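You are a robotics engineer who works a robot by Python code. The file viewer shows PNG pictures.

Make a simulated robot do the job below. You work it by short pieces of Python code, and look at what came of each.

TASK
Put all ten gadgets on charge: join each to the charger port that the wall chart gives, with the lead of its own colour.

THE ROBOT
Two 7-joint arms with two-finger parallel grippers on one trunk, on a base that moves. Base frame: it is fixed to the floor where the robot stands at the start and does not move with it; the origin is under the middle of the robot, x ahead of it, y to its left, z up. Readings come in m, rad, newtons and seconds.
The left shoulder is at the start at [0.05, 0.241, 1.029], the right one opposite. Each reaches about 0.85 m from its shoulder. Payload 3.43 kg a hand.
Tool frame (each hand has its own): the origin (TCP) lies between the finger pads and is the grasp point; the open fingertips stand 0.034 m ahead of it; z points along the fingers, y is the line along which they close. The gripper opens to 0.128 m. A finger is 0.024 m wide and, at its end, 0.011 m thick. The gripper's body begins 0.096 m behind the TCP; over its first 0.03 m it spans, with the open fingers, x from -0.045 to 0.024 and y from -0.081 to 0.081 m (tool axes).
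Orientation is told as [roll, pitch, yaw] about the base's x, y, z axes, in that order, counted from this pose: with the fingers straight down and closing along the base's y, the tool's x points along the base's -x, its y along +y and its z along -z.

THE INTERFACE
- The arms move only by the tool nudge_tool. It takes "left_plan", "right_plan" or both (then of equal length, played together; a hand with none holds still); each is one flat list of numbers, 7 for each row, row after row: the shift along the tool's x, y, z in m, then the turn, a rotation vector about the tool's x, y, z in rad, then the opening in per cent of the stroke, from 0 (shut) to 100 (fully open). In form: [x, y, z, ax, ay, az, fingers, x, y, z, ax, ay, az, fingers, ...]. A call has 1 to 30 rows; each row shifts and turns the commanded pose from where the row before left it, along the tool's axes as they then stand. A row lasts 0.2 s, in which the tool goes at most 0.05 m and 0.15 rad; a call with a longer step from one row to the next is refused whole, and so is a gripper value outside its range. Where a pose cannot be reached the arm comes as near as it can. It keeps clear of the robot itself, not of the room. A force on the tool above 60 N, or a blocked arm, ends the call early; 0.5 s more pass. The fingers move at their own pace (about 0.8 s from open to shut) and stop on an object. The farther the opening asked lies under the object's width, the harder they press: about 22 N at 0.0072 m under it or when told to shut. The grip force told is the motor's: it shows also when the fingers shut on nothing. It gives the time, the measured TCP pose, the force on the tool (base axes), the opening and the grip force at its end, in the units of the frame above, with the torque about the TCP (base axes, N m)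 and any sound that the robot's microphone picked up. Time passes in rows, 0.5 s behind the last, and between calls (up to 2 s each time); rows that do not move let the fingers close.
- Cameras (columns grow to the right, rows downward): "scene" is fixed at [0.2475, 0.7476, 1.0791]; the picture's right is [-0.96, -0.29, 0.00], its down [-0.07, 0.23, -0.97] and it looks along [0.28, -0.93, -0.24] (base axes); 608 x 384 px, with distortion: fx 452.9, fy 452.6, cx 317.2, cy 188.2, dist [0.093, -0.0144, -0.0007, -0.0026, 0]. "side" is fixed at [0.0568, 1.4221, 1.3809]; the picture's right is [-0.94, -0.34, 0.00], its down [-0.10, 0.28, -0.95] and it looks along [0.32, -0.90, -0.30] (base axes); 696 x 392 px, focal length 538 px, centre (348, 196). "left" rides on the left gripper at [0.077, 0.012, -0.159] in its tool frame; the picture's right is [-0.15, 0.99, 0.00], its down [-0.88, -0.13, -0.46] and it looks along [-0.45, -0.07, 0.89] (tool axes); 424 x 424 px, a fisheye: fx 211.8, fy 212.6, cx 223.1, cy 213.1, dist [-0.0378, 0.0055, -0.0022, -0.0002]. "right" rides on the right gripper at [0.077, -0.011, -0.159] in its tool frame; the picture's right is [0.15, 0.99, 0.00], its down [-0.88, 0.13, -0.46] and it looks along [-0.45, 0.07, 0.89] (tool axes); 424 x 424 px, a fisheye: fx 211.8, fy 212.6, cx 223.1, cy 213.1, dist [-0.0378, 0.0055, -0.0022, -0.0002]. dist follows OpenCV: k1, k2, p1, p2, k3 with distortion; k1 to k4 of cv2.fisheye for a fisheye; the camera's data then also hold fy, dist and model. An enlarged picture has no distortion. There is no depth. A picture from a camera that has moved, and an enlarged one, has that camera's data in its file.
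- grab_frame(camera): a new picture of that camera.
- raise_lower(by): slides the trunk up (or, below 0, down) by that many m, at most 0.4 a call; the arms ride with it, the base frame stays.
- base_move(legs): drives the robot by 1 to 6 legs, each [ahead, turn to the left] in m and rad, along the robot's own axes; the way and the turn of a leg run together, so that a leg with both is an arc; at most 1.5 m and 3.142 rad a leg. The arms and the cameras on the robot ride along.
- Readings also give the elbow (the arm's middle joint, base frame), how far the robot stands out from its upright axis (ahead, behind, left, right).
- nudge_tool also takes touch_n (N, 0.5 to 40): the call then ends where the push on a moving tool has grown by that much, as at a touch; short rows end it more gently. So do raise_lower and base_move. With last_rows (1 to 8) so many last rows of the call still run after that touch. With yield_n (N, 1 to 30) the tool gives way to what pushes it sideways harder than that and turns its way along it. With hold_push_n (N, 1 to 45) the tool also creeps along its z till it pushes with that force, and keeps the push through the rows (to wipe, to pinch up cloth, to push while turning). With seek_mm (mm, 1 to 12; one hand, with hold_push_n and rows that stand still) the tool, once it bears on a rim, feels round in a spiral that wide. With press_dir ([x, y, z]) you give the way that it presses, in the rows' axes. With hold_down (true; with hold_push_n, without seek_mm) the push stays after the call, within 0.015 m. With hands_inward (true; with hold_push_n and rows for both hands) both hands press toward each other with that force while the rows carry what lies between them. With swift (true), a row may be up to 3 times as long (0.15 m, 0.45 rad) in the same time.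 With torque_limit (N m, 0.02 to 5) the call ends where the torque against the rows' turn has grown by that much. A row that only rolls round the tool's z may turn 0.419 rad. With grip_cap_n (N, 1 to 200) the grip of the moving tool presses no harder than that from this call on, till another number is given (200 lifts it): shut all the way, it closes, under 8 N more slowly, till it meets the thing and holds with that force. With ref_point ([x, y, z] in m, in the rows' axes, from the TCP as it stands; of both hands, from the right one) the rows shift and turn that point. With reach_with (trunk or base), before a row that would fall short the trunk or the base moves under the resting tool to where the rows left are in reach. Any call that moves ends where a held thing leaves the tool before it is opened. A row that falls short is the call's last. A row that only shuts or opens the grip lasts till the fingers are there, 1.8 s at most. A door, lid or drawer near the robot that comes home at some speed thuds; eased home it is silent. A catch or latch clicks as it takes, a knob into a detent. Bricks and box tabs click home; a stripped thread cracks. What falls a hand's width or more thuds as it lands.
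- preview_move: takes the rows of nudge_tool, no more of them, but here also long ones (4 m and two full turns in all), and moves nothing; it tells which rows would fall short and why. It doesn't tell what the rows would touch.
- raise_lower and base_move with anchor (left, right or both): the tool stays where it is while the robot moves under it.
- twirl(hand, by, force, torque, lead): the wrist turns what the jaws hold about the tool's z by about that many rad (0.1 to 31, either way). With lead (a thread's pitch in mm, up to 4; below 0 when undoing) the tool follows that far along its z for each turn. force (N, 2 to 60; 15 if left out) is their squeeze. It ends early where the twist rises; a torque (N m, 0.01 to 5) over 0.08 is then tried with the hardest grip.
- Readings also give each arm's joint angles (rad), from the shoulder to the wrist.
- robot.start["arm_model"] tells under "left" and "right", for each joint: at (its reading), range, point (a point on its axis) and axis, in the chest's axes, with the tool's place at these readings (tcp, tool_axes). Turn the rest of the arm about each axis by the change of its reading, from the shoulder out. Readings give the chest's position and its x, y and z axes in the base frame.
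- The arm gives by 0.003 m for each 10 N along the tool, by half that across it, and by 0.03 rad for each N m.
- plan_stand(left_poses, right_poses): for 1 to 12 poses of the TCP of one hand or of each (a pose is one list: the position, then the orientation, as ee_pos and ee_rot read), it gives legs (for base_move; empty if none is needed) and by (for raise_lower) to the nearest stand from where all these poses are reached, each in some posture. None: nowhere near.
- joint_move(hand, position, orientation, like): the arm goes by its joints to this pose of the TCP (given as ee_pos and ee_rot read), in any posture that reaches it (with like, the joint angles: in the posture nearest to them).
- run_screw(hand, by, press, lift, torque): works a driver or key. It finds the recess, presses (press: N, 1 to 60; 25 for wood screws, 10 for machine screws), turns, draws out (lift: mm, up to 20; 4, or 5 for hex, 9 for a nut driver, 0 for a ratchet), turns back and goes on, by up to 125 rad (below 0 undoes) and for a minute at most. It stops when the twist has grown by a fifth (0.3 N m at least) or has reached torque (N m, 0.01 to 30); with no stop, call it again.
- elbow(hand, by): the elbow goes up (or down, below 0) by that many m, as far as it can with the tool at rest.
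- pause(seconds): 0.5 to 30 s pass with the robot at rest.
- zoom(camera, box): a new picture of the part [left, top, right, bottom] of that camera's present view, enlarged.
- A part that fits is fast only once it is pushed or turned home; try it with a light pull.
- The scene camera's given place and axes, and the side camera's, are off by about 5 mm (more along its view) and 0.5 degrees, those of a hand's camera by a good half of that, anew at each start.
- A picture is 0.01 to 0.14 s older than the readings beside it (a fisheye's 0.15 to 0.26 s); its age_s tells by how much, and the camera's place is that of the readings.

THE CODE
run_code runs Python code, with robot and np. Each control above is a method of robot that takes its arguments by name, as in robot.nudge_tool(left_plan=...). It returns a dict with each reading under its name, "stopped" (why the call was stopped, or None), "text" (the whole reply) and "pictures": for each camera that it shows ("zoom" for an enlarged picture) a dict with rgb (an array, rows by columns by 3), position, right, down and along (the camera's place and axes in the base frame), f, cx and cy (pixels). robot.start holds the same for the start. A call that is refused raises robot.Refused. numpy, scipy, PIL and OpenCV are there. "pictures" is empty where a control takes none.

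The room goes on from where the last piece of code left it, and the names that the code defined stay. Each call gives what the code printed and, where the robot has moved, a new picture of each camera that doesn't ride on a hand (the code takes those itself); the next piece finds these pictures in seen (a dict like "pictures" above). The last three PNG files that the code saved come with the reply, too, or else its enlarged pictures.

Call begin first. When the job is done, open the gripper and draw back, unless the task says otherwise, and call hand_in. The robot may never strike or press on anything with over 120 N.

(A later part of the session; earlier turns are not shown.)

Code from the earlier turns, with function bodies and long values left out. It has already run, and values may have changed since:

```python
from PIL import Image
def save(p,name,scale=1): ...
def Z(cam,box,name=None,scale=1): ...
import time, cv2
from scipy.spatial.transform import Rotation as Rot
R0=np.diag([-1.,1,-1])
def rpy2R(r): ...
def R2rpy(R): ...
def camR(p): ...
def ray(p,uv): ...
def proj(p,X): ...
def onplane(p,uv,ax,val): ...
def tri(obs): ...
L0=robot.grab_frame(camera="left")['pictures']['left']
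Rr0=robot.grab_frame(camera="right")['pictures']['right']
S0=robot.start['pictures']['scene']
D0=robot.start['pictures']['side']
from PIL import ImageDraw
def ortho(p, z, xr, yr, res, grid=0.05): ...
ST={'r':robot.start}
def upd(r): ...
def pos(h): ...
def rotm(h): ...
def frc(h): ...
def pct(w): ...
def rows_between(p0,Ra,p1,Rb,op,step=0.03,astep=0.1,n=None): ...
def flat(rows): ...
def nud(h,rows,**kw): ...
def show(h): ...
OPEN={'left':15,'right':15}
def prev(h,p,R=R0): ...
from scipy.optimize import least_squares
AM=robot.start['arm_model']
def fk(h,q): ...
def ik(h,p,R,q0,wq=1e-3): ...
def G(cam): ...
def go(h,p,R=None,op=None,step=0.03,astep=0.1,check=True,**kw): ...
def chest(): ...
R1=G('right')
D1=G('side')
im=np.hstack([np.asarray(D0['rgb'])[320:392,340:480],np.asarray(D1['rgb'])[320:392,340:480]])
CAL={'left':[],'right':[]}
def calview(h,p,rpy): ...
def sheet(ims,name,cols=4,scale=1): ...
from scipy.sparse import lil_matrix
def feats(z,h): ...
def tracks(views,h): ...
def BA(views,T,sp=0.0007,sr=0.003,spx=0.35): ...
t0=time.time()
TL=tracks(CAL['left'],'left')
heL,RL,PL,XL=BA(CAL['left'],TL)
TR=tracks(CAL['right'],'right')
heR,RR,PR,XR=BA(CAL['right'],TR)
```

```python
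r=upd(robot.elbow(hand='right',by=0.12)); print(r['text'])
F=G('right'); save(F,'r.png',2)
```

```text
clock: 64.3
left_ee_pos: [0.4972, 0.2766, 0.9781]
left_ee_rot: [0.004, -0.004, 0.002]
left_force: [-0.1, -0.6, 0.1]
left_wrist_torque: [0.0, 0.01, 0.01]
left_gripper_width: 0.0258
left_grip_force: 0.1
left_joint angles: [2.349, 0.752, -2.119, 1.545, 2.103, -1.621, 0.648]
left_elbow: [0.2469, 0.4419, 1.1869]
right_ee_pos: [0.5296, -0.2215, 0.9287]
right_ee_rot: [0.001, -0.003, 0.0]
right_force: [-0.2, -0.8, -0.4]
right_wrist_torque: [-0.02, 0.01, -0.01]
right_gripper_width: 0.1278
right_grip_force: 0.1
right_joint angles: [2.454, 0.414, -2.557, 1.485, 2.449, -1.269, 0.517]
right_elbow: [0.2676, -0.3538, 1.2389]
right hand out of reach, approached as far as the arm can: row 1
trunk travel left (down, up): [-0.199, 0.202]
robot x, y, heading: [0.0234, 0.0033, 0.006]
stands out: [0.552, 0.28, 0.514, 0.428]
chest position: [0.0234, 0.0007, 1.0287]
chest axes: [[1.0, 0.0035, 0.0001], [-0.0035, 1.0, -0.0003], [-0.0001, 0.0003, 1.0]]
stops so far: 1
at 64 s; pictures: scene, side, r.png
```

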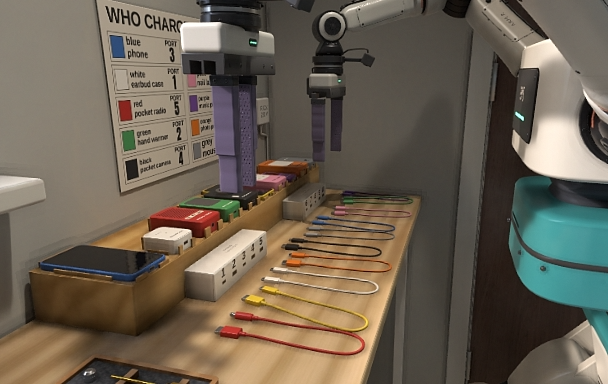

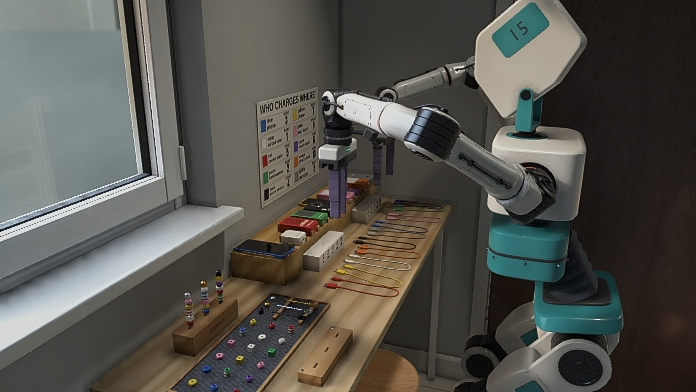

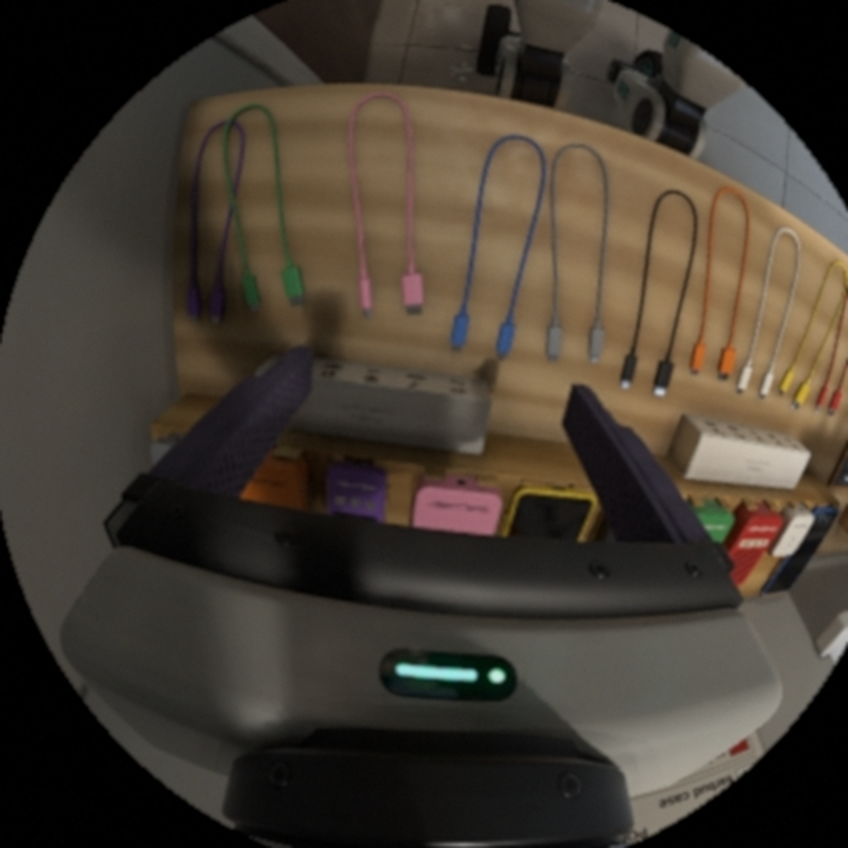

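```python
def best_elbow(p,R,ch,hd=0,h='right'):
    Rb=Rot.from_euler('z',hd).as_matrix(); rg=np.array(AM[h]['range']); q0=np.array(ST['r'][h+'_joint angles'])
    def f(q):
        a,b,pts=fk(h,q)
        return np.r_[Rb@a+ch-p,0.3*Rot.from_matrix((Rb@b).T@R).as_rotvec(),0.01*((Rb@pts[3]+ch)[1]+0.1)]
    s=least_squares(f,np.clip(q0,rg[:,0]+1e-3,rg[:,1]-1e-3),bounds=(rg[:,0],rg[:,1]))
    return np.round(Rb@fk(h,s.x)[2][3]+ch,3),round(np.linalg.norm(s.fun[:6]),4),np.round(s.x,2)
for p in [[0.51,-0.42,0.785],[0.60,-0.42,0.86],[0.55,-0.35,0.80],[0.36,-0.39,0.785]]:
    for chz in [0.9,1.03,1.2]:
        for cx,cy in [(0.023,0),(-0.03,0.05)]:
            print(p,chz,cx,cy,best_elbow(np.array(p),R0,np.array([cx,cy,chz])))
# wall: door-frame edge (vertical) and room corner seen from several cameras
def vline(obs):
    A=[];b=[]
    for p,uv in obs:
        d=ray(p,uv);n=np.array([-d[1],d[0]]);n/=np.linalg.norm(n);A.append(n);b.append(n@p['position'][:2])
    s=np.linalg.lstsq(np.array(A),np.array(b),rcond=None); return s[0],np.array(A)@s[0]-b
print('corner',vline([(S0,(267,50)),(D0,(339.5,60)),(L0,(40,336)),(F,(45,347))]))
print('frame',vline([(S0,(465,150)),(D0,(487.5,200)),(Rr0,(50,122)),(R1,(60,95))]))
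```

```text
[0.51, -0.42, 0.785] 0.9 0.023 0 (array([ 0.215, -0.473,  1.049]), np.float64(0.0), array([ 2.46,  0.88, -2.57,  1.43,  2.12, -1.44,  0.24]))
[0.51, -0.42, 0.785] 0.9 -0.03 0.05 (array([ 0.211, -0.395,  1.037]), np.float64(0.0), array([ 2.26,  0.75, -2.57,  1.  ,  2.23, -1.48, -0.03]))
[0.51, -0.42, 0.785] 1.03 0.023 0 (array([ 0.238, -0.485,  1.131]), np.float64(0.0), array([ 2.21,  0.94, -2.57,  1.51,  1.99, -1.17,  0.3 ]))
[0.51, -0.42, 0.785] 1.03 -0.03 0.05 (array([ 0.226, -0.407,  1.118]), np.float64(0.0), array([ 2.05,  0.8 , -2.57,  1.1 ,  2.19, -1.2 ,  0.01]))
[0.51, -0.42, 0.785] 1.2 0.023 0 (array([ 0.292, -0.46 ,  1.224]), np.float64(0.0), array([ 1.76,  0.82, -2.57,  1.33,  2.01, -0.8 ,  0.26]))
[0.51, -0.42, 0.785] 1.2 -0.03 0.05 (array([ 0.267, -0.379,  1.193]), np.float64(0.0), array([ 1.61,  0.69, -2.57,  0.87,  2.34, -0.91, -0.11]))
[0.6, -0.42, 0.86] 0.9 0.023 0 (array([ 0.305, -0.381,  1.052]), np.float64(0.0), array([ 2.21,  0.5 , -2.57,  0.66,  2.39, -1.67, -0.09]))
[0.6, -0.42, 0.86] 0.9 -0.03 0.05 (array([ 0.295, -0.3  ,  0.995]), np.float64(0.0337), array([ 1.96,  0.39, -2.55,  0.13,  2.41, -1.76, -0.33]))
[0.6, -0.42, 0.86] 1.03 0.023 0 (array([ 0.304, -0.413,  1.147]), np.float64(0.0), array([ 2.11,  0.62, -2.57,  0.95,  2.32, -1.35,  0.02]))
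[0.6, -0.42, 0.86] 1.03 -0.03 0.05 (array([ 0.307, -0.304,  1.063]), np.float64(0.0123), array([ 1.74,  0.42, -2.44,  0.13,  2.38, -1.6 , -0.33]))
[0.6, -0.42, 0.86] 1.2 0.023 0 (array([ 0.333, -0.407,  1.234]), np.float64(0.0), array([ 1.77,  0.6 , -2.57,  0.9 ,  2.33, -1.05,  0.01]))
[0.6, -0.42, 0.86] 1.2 -0.03 0.05 (array([ 0.305, -0.304,  1.148]), np.float64(0.0164), array([ 1.44,  0.41, -2.42,  0.13,  2.45, -1.32, -0.33]))
[0.55, -0.35, 0.8] 0.9 0.023 0 (array([ 0.26 , -0.417,  1.075]), np.float64(0.0), array([ 2.39,  0.64, -2.57,  1.31,  2.3 , -1.4 ,  0.28]))
[0.55, -0.35, 0.8] 0.9 -0.03 0.05 (array([ 0.25 , -0.343,  1.044]), np.float64(0.0), array([ 2.19,  0.55, -2.57,  0.87,  2.37, -1.5 ,  0.02]))
[0.55, -0.35, 0.8] 1.03 0.023 0 (array([ 0.286, -0.431,  1.154]), np.float64(0.0), array([ 2.17,  0.69, -2.57,  1.42,  2.16, -1.13,  0.36]))
[0.55, -0.35, 0.8] 1.03 -0.03 0.05 (array([ 0.263, -0.359,  1.126]), np.float64(0.0), array([ 2.01,  0.6 , -2.57,  1.01,  2.31, -1.22,  0.08]))
[0.55, -0.35, 0.8] 1.2 0.023 0 (array([ 0.331, -0.411,  1.233]), np.float64(0.0), array([ 1.76,  0.61, -2.57,  1.26,  2.11, -0.82,  0.35]))
[0.55, -0.35, 0.8] 1.2 -0.03 0.05 (array([ 0.295, -0.335,  1.195]), np.float64(0.0), array([ 1.61,  0.52, -2.57,  0.8 ,  2.39, -0.96, -0.  ]))
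[0.36, -0.39, 0.785] 0.9 0.023 0 (array([ 0.108, -0.543,  0.964]), np.float64(0.0), array([ 2.88,  1.38, -2.57,  2.07,  1.89, -1.74,  0.61]))
[0.36, -0.39, 0.785] 0.9 -0.03 0.05 (array([ 0.076, -0.483,  0.989]), np.float64(0.0), array([ 2.74,  1.26, -2.57,  1.79,  1.88, -1.66,  0.38]))
[0.36, -0.39, 0.785] 1.03 0.023 0 (array([ 0.106, -0.55 ,  1.047]), np.float64(0.0), array([ 2.5 ,  1.5 , -2.57,  2.16,  1.58, -1.48,  0.63]))
[0.36, -0.39, 0.785] 1.03 -0.03 0.05 (array([ 0.083, -0.492,  1.076]), np.float64(0.0), array([ 2.42,  1.36, -2.57,  1.87,  1.68, -1.38,  0.42]))
[0.36, -0.39, 0.785] 1.2 0.023 0 (array([ 0.18 , -0.533,  1.215]), np.float64(0.0), array([ 1.87,  1.26, -2.57,  1.97,  1.34, -0.88,  0.75]))
[0.36, -0.39, 0.785] 1.2 -0.03 0.05 (array([ 0.151, -0.472,  1.222]), np.float64(0.0), array([ 1.86,  1.17, -2.57,  1.7 ,  1.61, -0.84,  0.46]))
corner (array([ 0.7764, -0.4853]), array([ 0.0051, -0.0043, -0.0008, -0.    ]))
frame (array([ 0.2288, -0.5432]), array([ 0.0061,  0.0113, -0.0175,  0.0001]))
at 64 s; pictures: none, as the robot has not moved
```

```python
ortho(Rr0,0.0,(-0.1,0.6),(-0.7,-0.3),0.001,0.05).save('o1.png')
ortho(R1,0.0,(-0.1,0.6),(-0.7,-0.3),0.001,0.05).save('o2.png')
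sheet([Image.open('o1.png'),Image.open('o2.png')],'o.png',2)
go('right',[0.52,-0.06,0.93],op=20); show('right')
r=upd(robot.raise_lower(by=0.18,anchor='both')); print(r['stopped']); show('right'); show('left'); print(r['chest position'],r['right_joint angles'])
```

```text
right p [ 0.519  -0.0601  0.93  ] rpy [-0.001  0.003 -0.003] F [-0.2  0.1  0. ] w 0.0254 g 0.0 elb [0.3303, -0.2888, 1.1986] stop None
None
right p [ 0.5198 -0.0602  0.9318] rpy [ 0.     0.001 -0.002] F [ 0.  -0.3 -0.4] w 0.0254 g 0.0 elb [0.3663, -0.2808, 1.3068] stop None
left p [0.4971 0.2758 0.9769] rpy [ 0.004 -0.004  0.002] F [-1.4  0.1  0.4] w 0.0258 g 0.1 elb [0.2759, 0.4555, 1.3042] stop None
[0.022, 0.0003, 1.2095] [1.927, 0.178, -2.239, 1.445, 2.058, -1.065, 1.019]
at 69 s; pictures: scene, side, o1.png, o2.png, o.png
```

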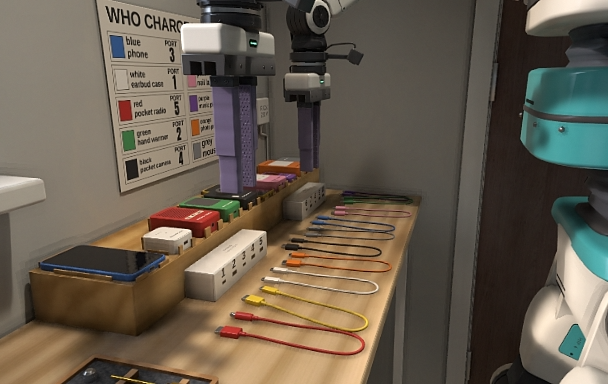

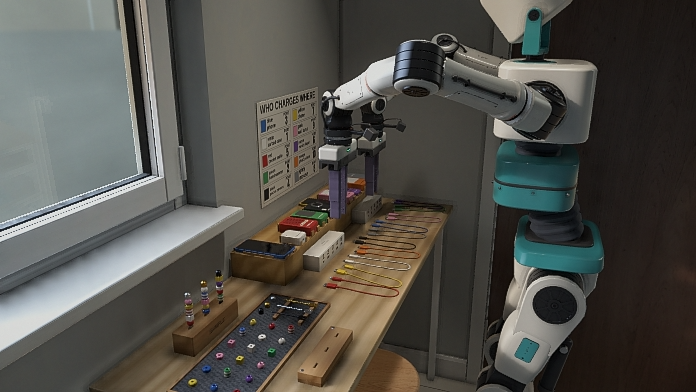

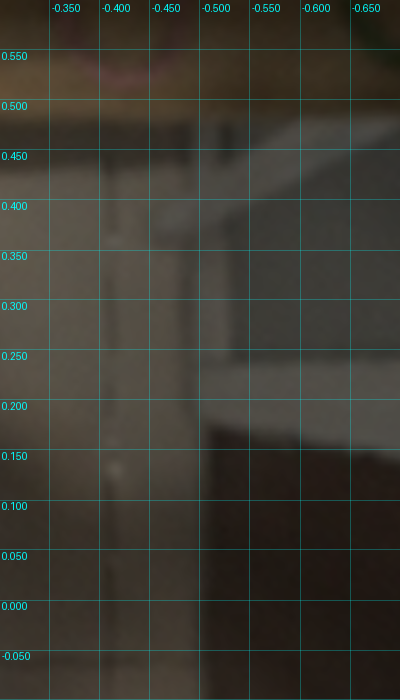

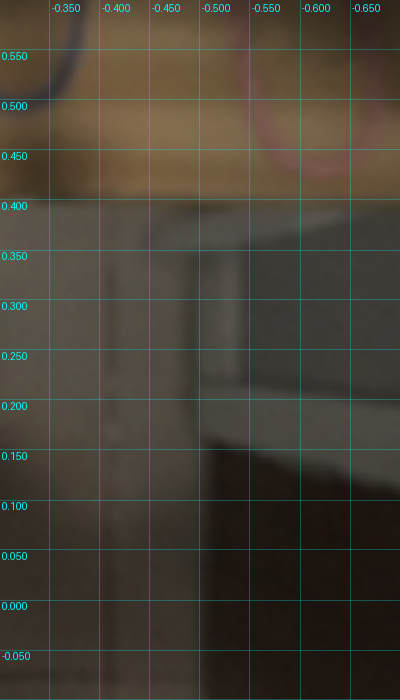

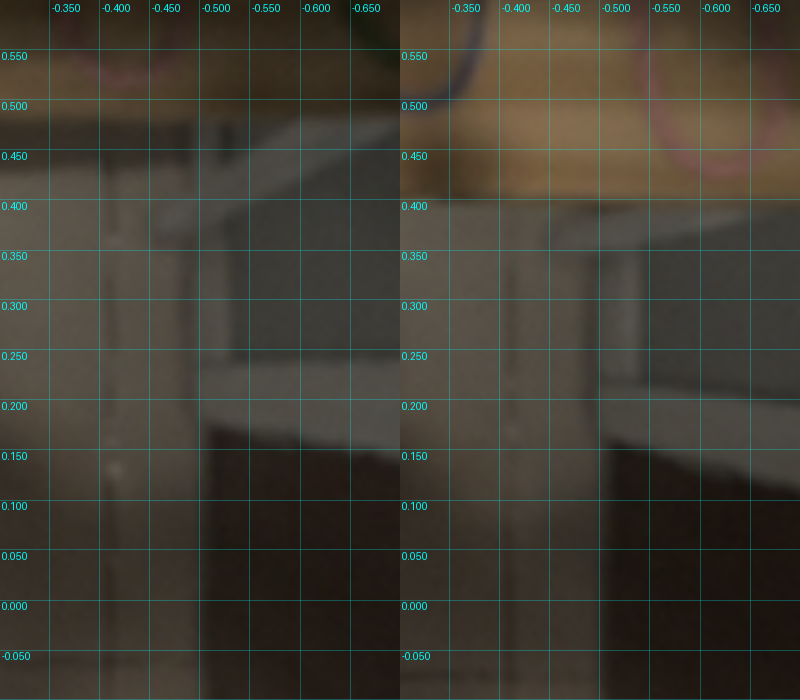

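```python
go('right',[0.55,-0.06,0.90])
for k in range(3):
    r=upd(robot.elbow(hand='right',by=-0.11)); print(r['stopped'],r['right_elbow'],r['right_joint angles'],r['stands out'])
```

```text
None [0.3755, -0.3025, 1.1556] [1.391, 0.269, -1.525, 1.264, 1.41, -1.518, 0.998] [0.576, 0.28, 0.528, 0.367]
None [0.3367, -0.2547, 1.0471] [0.983, 0.094, -0.812, 1.264, 0.754, -1.923, 0.782] [0.578, 0.28, 0.528, 0.327]
None [0.3289, -0.2362, 1.0304] [0.916, 0.024, -0.675, 1.264, 0.593, -1.981, 0.7] [0.577, 0.28, 0.528, 0.304]
at 74 s; pictures: scene, side
```

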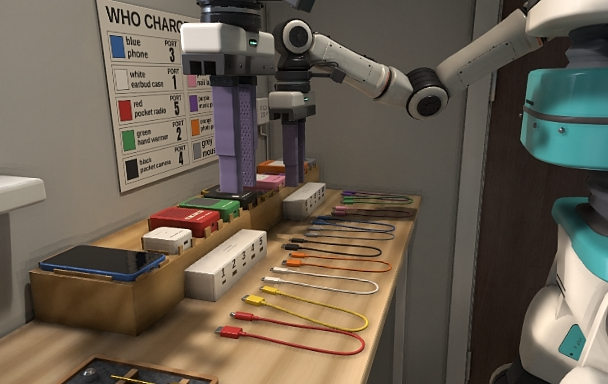

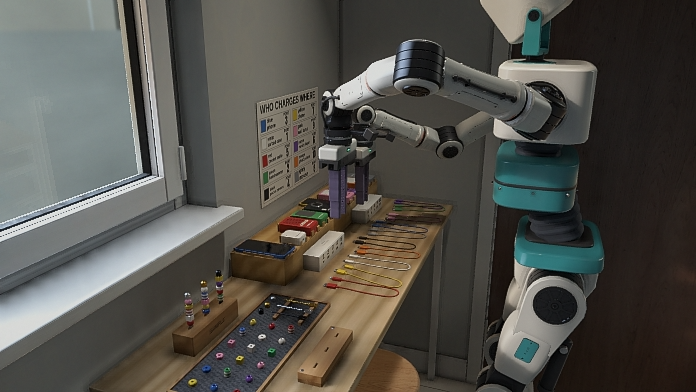

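```python
r=upd(robot.raise_lower(by=0.018,anchor='both'))
def guard(h,lim=-0.375):
    if h=='right' and ST['r']['right_elbow'][1]<lim:
        e0=ST['r']['right_elbow']
        r=upd(robot.elbow(hand='right',by=-0.08)); print('elbow',e0,'->',r['right_elbow'])
        if r['right_elbow'][1]<-0.415: raise RuntimeError('elbow near wall')
def go(h,p,R=None,op=None,step=0.03,astep=0.1,check=True,**kw):
    p=np.array(p,float)
    if R is None: R=R0
    if op is None: op=OPEN[h]
    rows=rows_between(pos(h),rotm(h),p,R,op,step,astep)
    if check:
        n=min(len(rows),30)
        t=robot.preview_move(**{h+'_plan':flat(rows_between(pos(h),rotm(h),p,R,op,n=n))})['text']
        if 'every row is in reach' not in t: raise RuntimeError(t)
    ch=30
    if h=='right' and min(p[1],pos(h)[1])<-0.15: ch=max(1,int(min(0.07/max(np.linalg.norm(rows[0][:3]),1e-6),0.3/max(np.linalg.norm(rows[0][3:6]),1e-6),30)))
    for i in range(0,len(rows),ch):
        r=nud(h,rows[i:i+ch],**kw)
        if r['stopped']: print('STOPPED',r['stopped']); break
        guard(h)
    return r
CAL['right']=[]
for p,rp in [([0.57,-0.10,0.91],[0,0,0]),([0.57,-0.16,0.91],[0,0,0]),([0.60,-0.22,0.92],[0,0,0]),([0.60,-0.28,0.92],[0,0,0]),([0.60,-0.2,0.97],[0,0,0]),
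             ([0.58,-0.18,0.92],[0,0,0.6]),([0.58,-0.18,0.92],[0,0,-0.6]),([0.60,-0.18,0.92],[0,-0.3,0]),([0.57,-0.16,0.92],[0,0.12,0]),([0.58,-0.14,0.92],[0.25,0,0]),([0.58,-0.25,0.92],[-0.25,0,0]),([0.53,-0.18,0.85],[0,0,0]),([0.54,-0.22,0.87],[-0.1,-0.25,-0.3])]:
    calview('right',p,rp)
    if ST['r']['right_elbow'][1]<-0.41: print('elbow near'); break
TR=tracks(CAL['right'],'right');print(len(TR))
heR,RR,PR,XR=BA(CAL['right'],TR)
print(np.round(np.percentile(XR[:,2],[10,25,50,75,90]),4))
sheet(CAL['right'],'c.png',5,0.6)
```

```text
[ 0.5701 -0.0999  0.91  ] [0.005, -0.002, 0.001] [0.3307, -0.2556, 1.0464]
[ 0.5692 -0.1605  0.913 ] [-0.004, -0.003, 0.003] [0.323, -0.3076, 1.0545]
[ 0.6008 -0.2193  0.9171] [-0.001, -0.001, -0.003] [0.3305, -0.3277, 1.0774]
[ 0.5987 -0.2794  0.922 ] [-0.001, -0.001, -0.004] [0.3222, -0.3576, 1.0829]
[ 0.6019 -0.201   0.9682] [0.0, 0.002, 0.003] [0.347, -0.3307, 1.1088]
[ 0.5794 -0.1794  0.9204] [0.002, 0.001, 0.601] [0.3341, -0.3441, 1.0992]
[ 0.5804 -0.1826  0.9197] [0.002, -0.001, -0.595] [0.3292, -0.3294, 1.074]
[ 0.5999 -0.1776  0.9201] [-0.003, -0.3, -0.004] [0.3097, -0.3631, 1.0666]
[ 0.5693 -0.1614  0.9207] [0.003, 0.124, -0.004] [0.3485, -0.3181, 1.0985]
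[ 0.5799 -0.1408  0.9206] [0.248, -0.003, 0.003] [0.325, -0.3423, 1.0779]
[ 0.5796 -0.2468  0.9196] [-0.249, -0.005, 0.0] [0.3325, -0.3538, 1.1006]
[ 0.5288 -0.1819  0.8487] [0.002, 0.008, 0.0] [0.295, -0.3634, 1.0514]
elbow [0.2866, -0.3829, 1.0479] -> [0.2489, -0.2828, 0.973]
[ 0.54   -0.2204  0.8717] [-0.099, -0.255, -0.299] [0.2388, -0.2831, 0.9719]
246
rot [ 0.     -0.0034 -0.0011] t [ 0.0042  0.0017 -0.0006] sd [0.0026 0.0027 0.0028 0.0009 0.0011 0.0012] rms 0.2920890445398527
[[ 1.1  0.1  0.5 -0.2 -0.5  1.4]
 [-1.1 -0.7 -0.2 -1.1  2.7 -2.7]
 [-0.3 -0.1 -0.2  1.7 -0.4  0.3]
 [ 0.8 -0.2  0.2 -1.8 -2.9 -1.8]
 [ 0.4 -0.1  0.2  0.5  1.9 -1.3]
 [-0.4  0.7 -0.4 -0.2 -0.4 -0.4]
 [-0.5  0.6 -0.1  0.9  0.7 -0.3]
 [ 0.2  0.3 -0.8 -1.2 -0.6  1.1]
 [-0.3 -0.2  0.1 -0.4 -0.8 -0.8]
 [-0.6 -1.1  0.9  0.8  0.8 -0.3]
 [ 0.2  0.1  0.1 -0.1  2.   1.7]
 [ 0.1  0.8  0.  -0.2 -0.5  1.8]
 [ 0.5 -0.2 -0.4 -0.7 -1.9  0.7]]
[0.749  0.7517 0.755  0.7815 0.843 ]
at 108 s; pictures: scene, side, c.png
```

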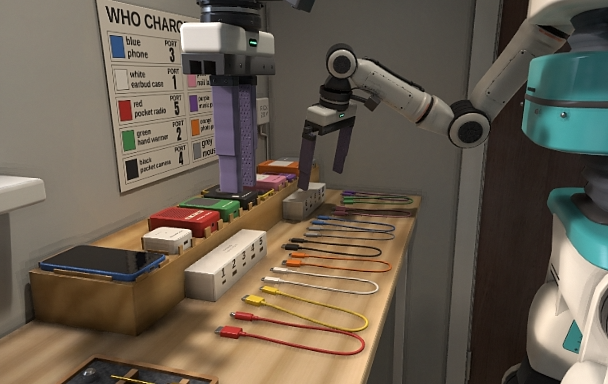

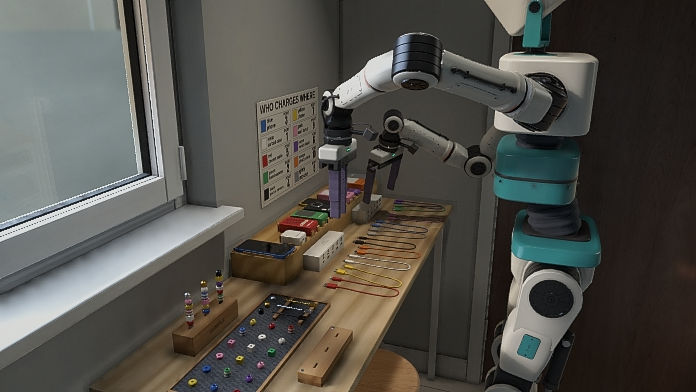

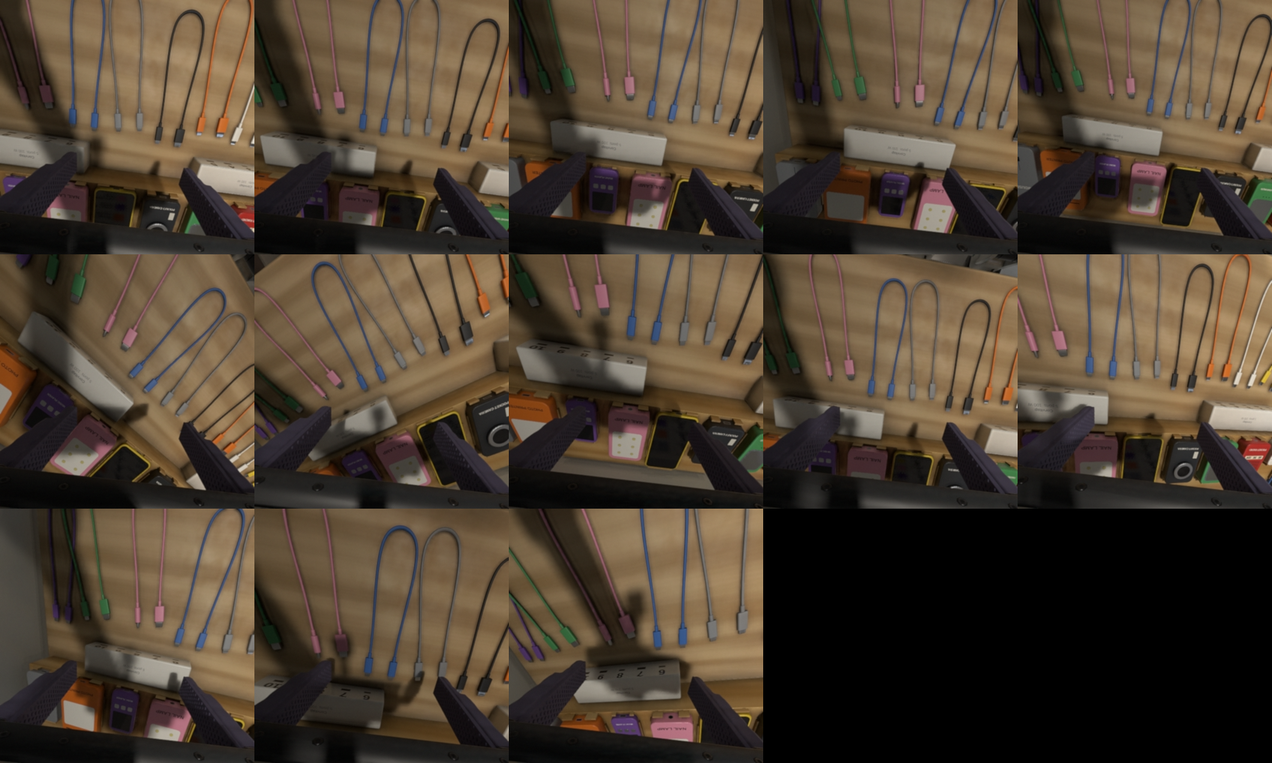

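```python
HE={'left':heL.copy(),'right':heR.copy()}
def corr(p,cam):
    q=dict(p); q['cam']=cam
    if cam in HE:
        Rn=camR(p); R=Rn@Rot.from_rotvec(HE[cam][:3]).as_matrix()
        q['position']=np.array(p['position'])+Rn@HE[cam][3:]; q['right'],q['down'],q['along']=R.T
    if cam in ('left','right'): q['tcp']=pos(cam); q['R']=rotm(cam)
    return q
FULL={'scene':S0,'side':D0}
def handcam(h):
    s=1 if h=='left' else -1
    if h not in MOUNT: raise KeyError
    Rm,tm=MOUNT[h]; R=rotm(h)@Rm
    return {'position':pos(h)+rotm(h)@tm,'right':R[:,0],'down':R[:,1],'along':R[:,2],'f':211.8,'fy':212.6,'cx':223.1,'cy':213.1,'dist':np.array([-0.0378,0.0055,-0.0022,-0.0002]),'model':'fisheye'}
MOUNT={}
for h in ['left','right']:
    Rs=[z['R'].T@camR(z) for z in CAL[h]]; ts=[z['R'].T@(z['position']-z['tcp']) for z in CAL[h]]
    MOUNT[h]=(Rot.from_matrix(Rs).mean().as_matrix(),np.mean(ts,0)); print(h,MOUNT[h][1],np.std(ts,0))
def look(cam,X,half):
    base=corr(handcam(cam),cam) if cam in MOUNT else corr(FULL[cam],cam)
    u,v=proj(base,X); W,H=(424,424) if cam in MOUNT else FULL[cam]['rgb'].shape[1::-1]
    hv=half*H/W
    u=np.clip(u,half,W-half); v=np.clip(v,hv,H-hv)
    return corr(Z(cam,[round(u-half),round(v-hv),round(u+half),round(v+hv)]),cam)
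def mark(p,pts=[],scale=2,lines=[],col=(255,0,255)):
    im=Image.fromarray(np.asarray(p['rgb']).astype(np.uint8)); im=im.resize((int(im.width*scale),int(im.height*scale)),Image.LANCZOS); d=ImageDraw.Draw(im)
    for X in pts:
        u,v=(proj(p,X)+0.5)*scale-0.5; d.line([(u-4,v),(u+4,v)],fill=col); d.line([(u,v-4),(u,v+4)],fill=col)
    for L in lines:
        uv=(proj(p,np.array(L))+0.5)*scale-0.5; d.line([tuple(x) for x in uv],fill=col)
    return im
def front(p,x,yr,zr,res,grid=0.01):
    ys=np.arange(yr[1],yr[0],-res); zs=np.arange(zr[1],zr[0],-res)
    Zz,Y=np.meshgrid(zs,ys,indexing='ij')
    uv=proj(p,np.c_[np.full(Y.size,x),Y.ravel(),Zz.ravel()]).reshape(Y.shape+(2,)).astype(np.float32)
    im=Image.fromarray(cv2.remap(np.asarray(p['rgb']).astype(np.uint8),uv[...,0],uv[...,1],cv2.INTER_CUBIC))
    if grid:
        d=ImageDraw.Draw(im,'RGBA')
        for z in np.arange(np.ceil(zr[0]/grid)*grid,zr[1],grid):
            v=(zr[1]-z)/res; d.line([(0,v),(im.width,v)],fill=(0,255,255,60)); d.text((2,v),'%.0f'%(z*1e3),fill=(0,255,255,255))
        for y in np.arange(np.ceil(yr[0]/grid)*grid,yr[1],grid):
            u=(yr[1]-y)/res; d.line([(u,0),(u,im.height)],fill=(0,255,255,60)); d.text((u+2,2),'%.0f'%(y*1e3),fill=(0,255,255,255))
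    return im
go('right',[0.57,-0.30,0.89],rpy2R([0,-0.45,0]),op=15); show('right')
upd(robot.pause(seconds=0.6))
ims=[]
for h in ['left','right']:
    w=ST['r'][h+'_gripper_width']/2; T=lambda v: pos(h)+rotm(h)@np.array(v)
    p=look(h,T([0,0,0.034]),36)
    ims.append(mark(p,[T([sx*0.012,sy*ww,0.034]) for sx in (1,-1) for sy in (1,-1) for ww in (w,w+0.011)],1.5))
sheet(ims,'f.png',2)
go('right',pos('right'),rotm('right'),op=100); upd(robot.pause(seconds=1.2))
VR1=look('right',[0.62,-0.34,0.81],100); save(VR1,'z1.png',2.5)
```

```text
left [ 0.0778  0.0108 -0.1579] [0.0008 0.0008 0.0009]
right [ 0.0774 -0.0115 -0.1587] [0.0008 0.0009 0.0007]
right p [ 0.5717 -0.2991  0.8901] rpy [ 0.002 -0.445  0.   ] F [-0.5 -0.4 -0.2] w 0.0186 g 0.0 elb [0.2083, -0.3609, 0.9716] stop None
at 112 s; pictures: scene, side, f.png, z1.png
```

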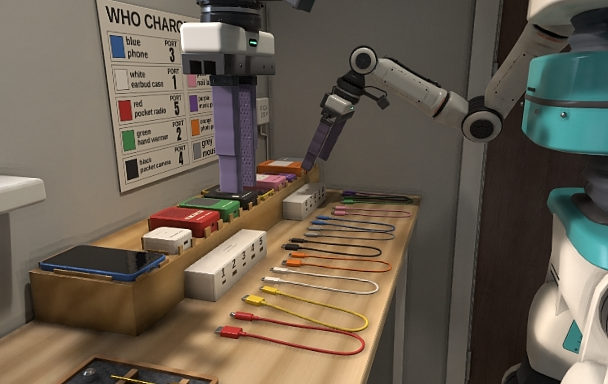

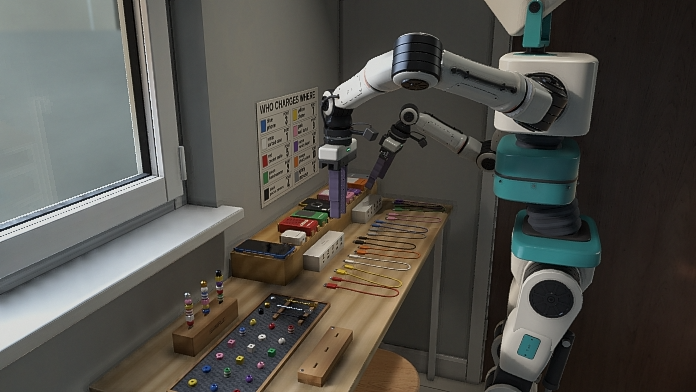

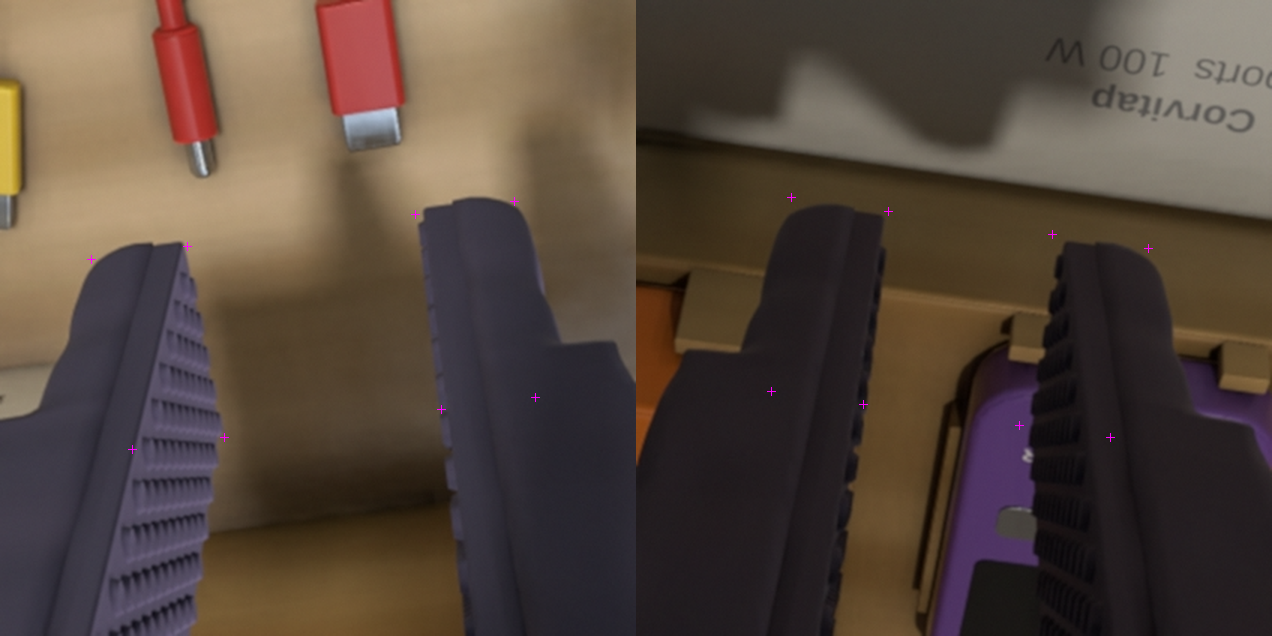

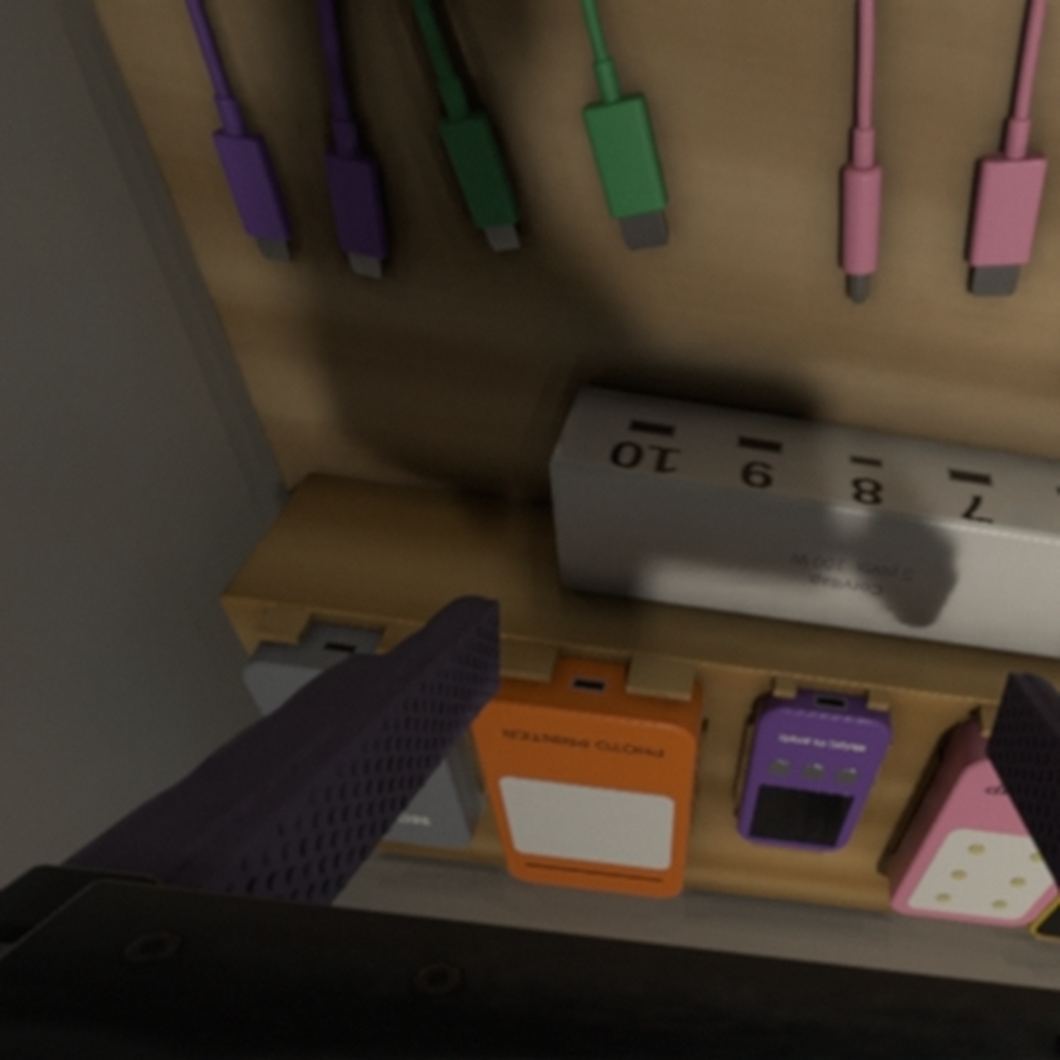

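```python
def corr(p,cam):
    q=dict(p); q['cam']=cam
    Rn=camR(p); P=np.array(p['position'],float)
    if cam in MOUNT:
        q['tcp']=pos(cam); q['R']=rotm(cam)
        Rn=Rot.from_matrix([Rn,q['R']@MOUNT[cam][0]]).mean().as_matrix(); P=(P+q['tcp']+q['R']@MOUNT[cam][1])/2
        q['R']=Rn@MOUNT[cam][0].T; q['tcp']=P-q['R']@MOUNT[cam][1]
    if cam in HE:
        P=P+Rn@HE[cam][3:]; Rn=Rn@Rot.from_rotvec(HE[cam][:3]).as_matrix()
    q['position']=P; q['right'],q['down'],q['along']=Rn.T
    return q
def rest(t=0.6): return upd(robot.pause(seconds=t))
PV=[VR1]
for y,x,z,pt in [(-0.22,0.57,0.89,-0.45),(-0.13,0.57,0.89,-0.45),(-0.04,0.57,0.89,-0.45)]:
    go('right',[x,y,z],rpy2R([0,pt,0])); rest(); PV.append(look('right',[0.62,y,0.81],100))
go('right',[0.55,-0.2,0.92],rpy2R([0,-0.2,0]),op=20)
for y,x,z,pt in [(0.24,0.57,0.89,-0.45),(0.16,0.57,0.89,-0.45),(0.08,0.57,0.89,-0.45)]:
    go('left',[x,y,z],rpy2R([0,pt,0]),op=100); rest(); PV.append(look('left',[0.62,y,0.81],100))
go('left',[0.50,0.2,0.98],op=20)
sheet([front(p,0.625,(-0.5,0.3),(0.80,0.85),0.0006,0.02) for p in PV],'f.png',1)
sheet([front(p,0.572,(-0.5,0.3),(0.745,0.80),0.0006,0.02) for p in PV],'g.png',1)
```

```text
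at 128 s; pictures: scene, side, f.png, g.png
```

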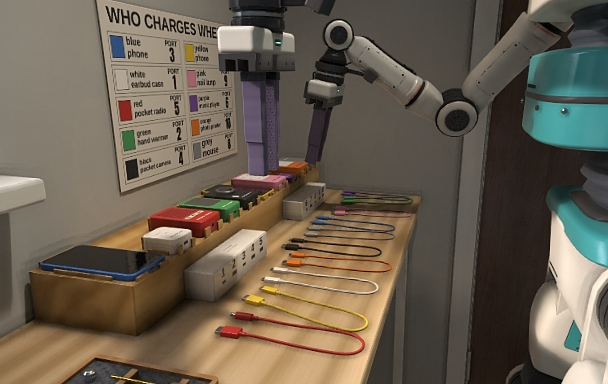

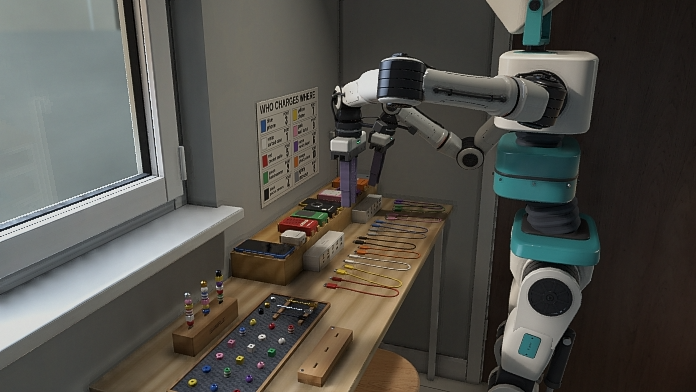

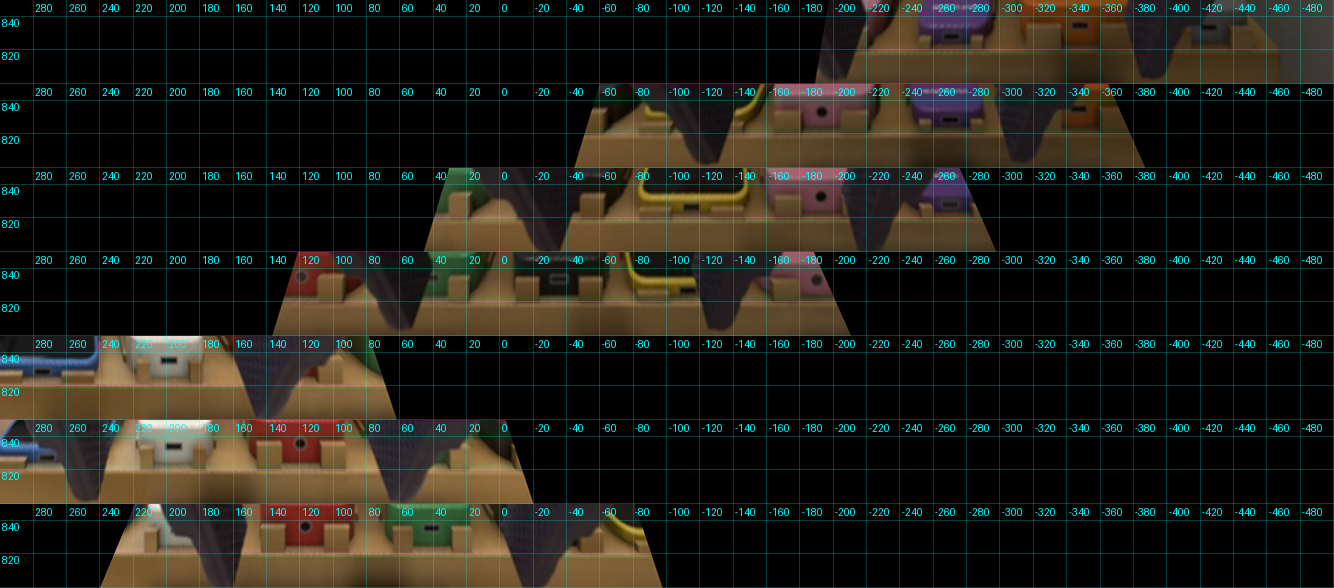

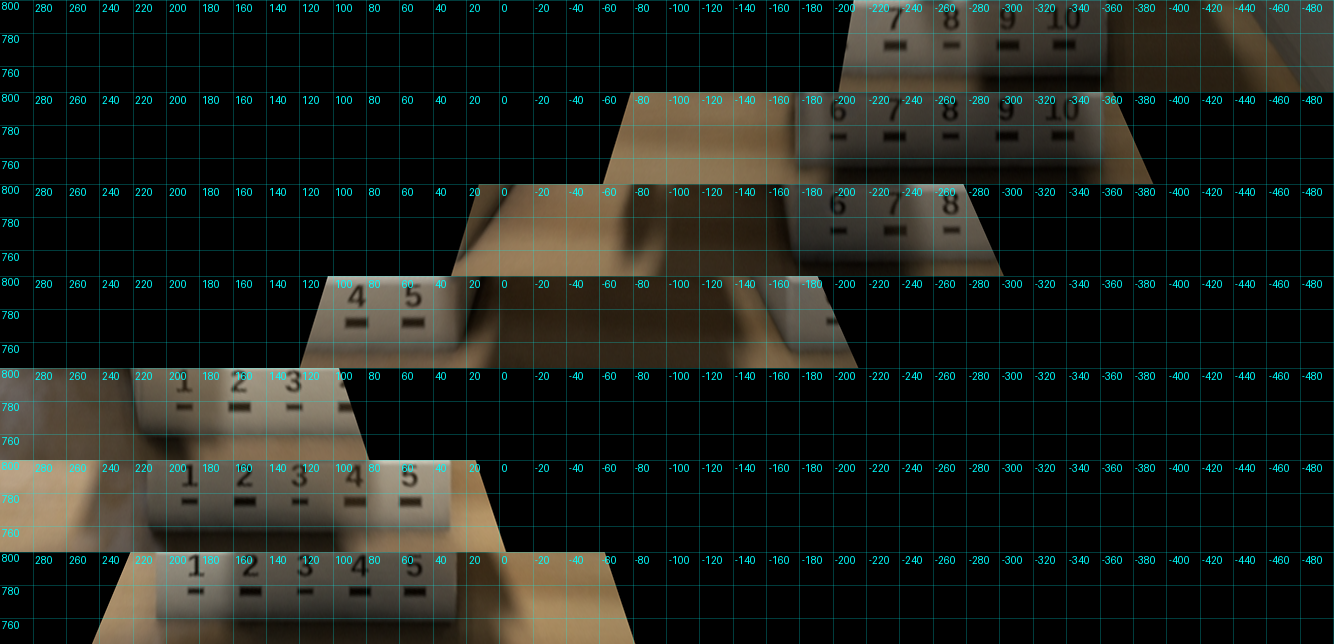

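```python
from scipy import ndimage as ndi
PORT={1:[0.572,0.186,0.773],2:[0.572,0.153,0.773],3:[0.572,0.120,0.773],4:[0.572,0.087,0.773],5:[0.572,0.053,0.773],
6:[0.572,-0.203,0.773],7:[0.572,-0.237,0.773],8:[0.572,-0.271,0.773],9:[0.572,-0.305,0.773],10:[0.572,-0.338,0.773],
'blue':[0.625,0.274,0.828],'white':[0.625,0.197,0.834],'red':[0.625,0.119,0.835],'green':[0.625,0.041,0.835],'black':[0.625,-0.036,0.833],
'yellow':[0.625,-0.114,0.827],'pink':[0.625,-0.193,0.833],'purple':[0.625,-0.271,0.828],'orange':[0.625,-0.348,0.835],'grey':[0.625,-0.426,0.833]}
PORT={k:np.array(v) for k,v in PORT.items()}
KIND={k:'C' for k in PORT}; KIND.update({2:'A',4:'A',5:'A',7:'A',9:'A',10:'A','red':'B','pink':'B'})
PSZ={'A':(0.013,0.0055),'C':(0.0092,0.0036),'B':(0.006,0.006)}
def patch(p,X,ey,ez,hy,hz,res):
    a=np.arange(-round(hy/res),round(hy/res)+1)*res; b=np.arange(-round(hz/res),round(hz/res)+1)*res
    B,A=np.meshgrid(b,a,indexing='ij')
    uv=proj(p,X+A.reshape(-1,1)*ey+B.reshape(-1,1)*ez).reshape(A.shape+(2,)).astype(np.float32)
    ok=(uv[...,0]>=0)&(uv[...,1]>=0)&(uv[...,0]<p['rgb'].shape[1]-1)&(uv[...,1]<p['rgb'].shape[0]-1)
    return cv2.remap(np.asarray(p['rgb']).astype(np.uint8),uv[...,0],uv[...,1],cv2.INTER_CUBIC),a,b,ok
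EX,EY,EZ=np.eye(3)
def findport(p,k,X=None,sy=0.005,sz=0.005):
    X=PORT[k] if X is None else X; w,h=PSZ[KIND[k]]; res=0.0001; m=0.0009
    im,a,b,ok=patch(p,X,-EY,-EZ,w/2+m+sy,h/2+m+sz,res)
    if not ok.all(): return None,0,im
    g=np.log(im.astype(np.float32).max(2)+8)
    aa=np.arange(-round((w/2+m)/res),round((w/2+m)/res)+1)*res; bb=np.arange(-round((h/2+m)/res),round((h/2+m)/res)+1)*res
    B,A=np.meshgrid(bb,aa,indexing='ij')
    T=(np.hypot(A,B)>w/2) if KIND[k]=='B' else ((abs(A)>w/2)|(abs(B)>h/2))
    T=cv2.GaussianBlur(T.astype(np.float32),(0,0),3)
    s=cv2.matchTemplate(g,T,cv2.TM_CCOEFF_NORMED); s2=cv2.matchTemplate(g,T,cv2.TM_CCOEFF)
    i,j=np.unravel_index((s*np.abs(s2)**0.5).argmax(),s.shape)
    Y=X-EY*(j-(s.shape[1]-1)/2)*res-EZ*(i-(s.shape[0]-1)/2)*res
    im=im.copy(); cv2.drawMarker(im,(int(j+T.shape[1]//2),int(i+T.shape[0]//2)),(255,0,255),cv2.MARKER_CROSS,12)
    return Y,float(s[i,j]),im
for k in PORT:
    out=[]
    for p in PV:
        Y,s,im=findport(p,k)
        if s>0.7: out.append('%s y%.1f z%.1f (%.2f)'%(p['cam'][0],Y[1]*1e3,Y[2]*1e3,s))
    print(k,' | '.join(out))
SZ={}
for k in PORT: SZ[k]=look('scene',PORT[k],51)
sheet([front(SZ[k],PORT[k][0],(PORT[k][1]-0.06,PORT[k][1]+0.06),(PORT[k][2]-0.03,PORT[k][2]+0.03),0.0004,0.02) for k in PORT],'f.png',4)
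```

```text
1 l y189.7 z776.9 (0.93) | l y186.5 z775.4 (0.91) | l y182.7 z776.8 (0.91)
2 l y156.6 z776.9 (0.89) | l y153.3 z775.2 (0.85) | l y149.9 z776.7 (0.86)
3 l y123.6 z776.8 (0.93) | l y120.3 z775.2 (0.92) | l y117.1 z776.6 (0.91)
4 r y86.2 z772.1 (0.90) | l y87.2 z775.2 (0.92) | l y84.2 z776.5 (0.86)
5 r y52.3 z772.3 (0.89) | l y54.0 z775.1 (0.89) | l y51.3 z776.4 (0.85)
6 r y-203.0 z773.4 (0.92) | r y-202.8 z772.1 (0.92)
7 r y-237.0 z772.8 (0.89) | r y-236.6 z773.4 (0.89) | r y-236.5 z772.2 (0.85)
8 r y-270.7 z773.2 (0.95) | r y-270.2 z773.8 (0.92) | r y-270.7 z772.6 (0.94)
9 r y-304.6 z773.0 (0.89) | r y-303.9 z773.7 (0.90)
10 r y-338.4 z773.4 (0.88) | r y-337.3 z774.0 (0.87)
blue l y274.9 z828.6 (0.88) | l y272.1 z827.5 (0.88)
white l y198.9 z835.6 (0.90) | l y196.1 z834.4 (0.91)
red l y120.0 z836.2 (0.90) | l y117.1 z836.8 (0.92)
green l y41.4 z835.8 (0.85)
black r y-35.2 z834.0 (0.79)
yellow r y-114.7 z826.7 (0.91) | r y-112.5 z827.0 (0.89)
pink r y-192.9 z833.4 (0.93) | r y-192.3 z833.1 (0.94)
purple r y-270.7 z828.3 (0.85) | r y-269.9 z828.7 (0.85) | r y-269.7 z828.4 (0.88)
orange r y-347.8 z835.0 (0.90) | r y-346.9 z835.4 (0.84)
grey r y-424.9 z833.8 (0.87)
at 128 s; pictures: f.png
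```

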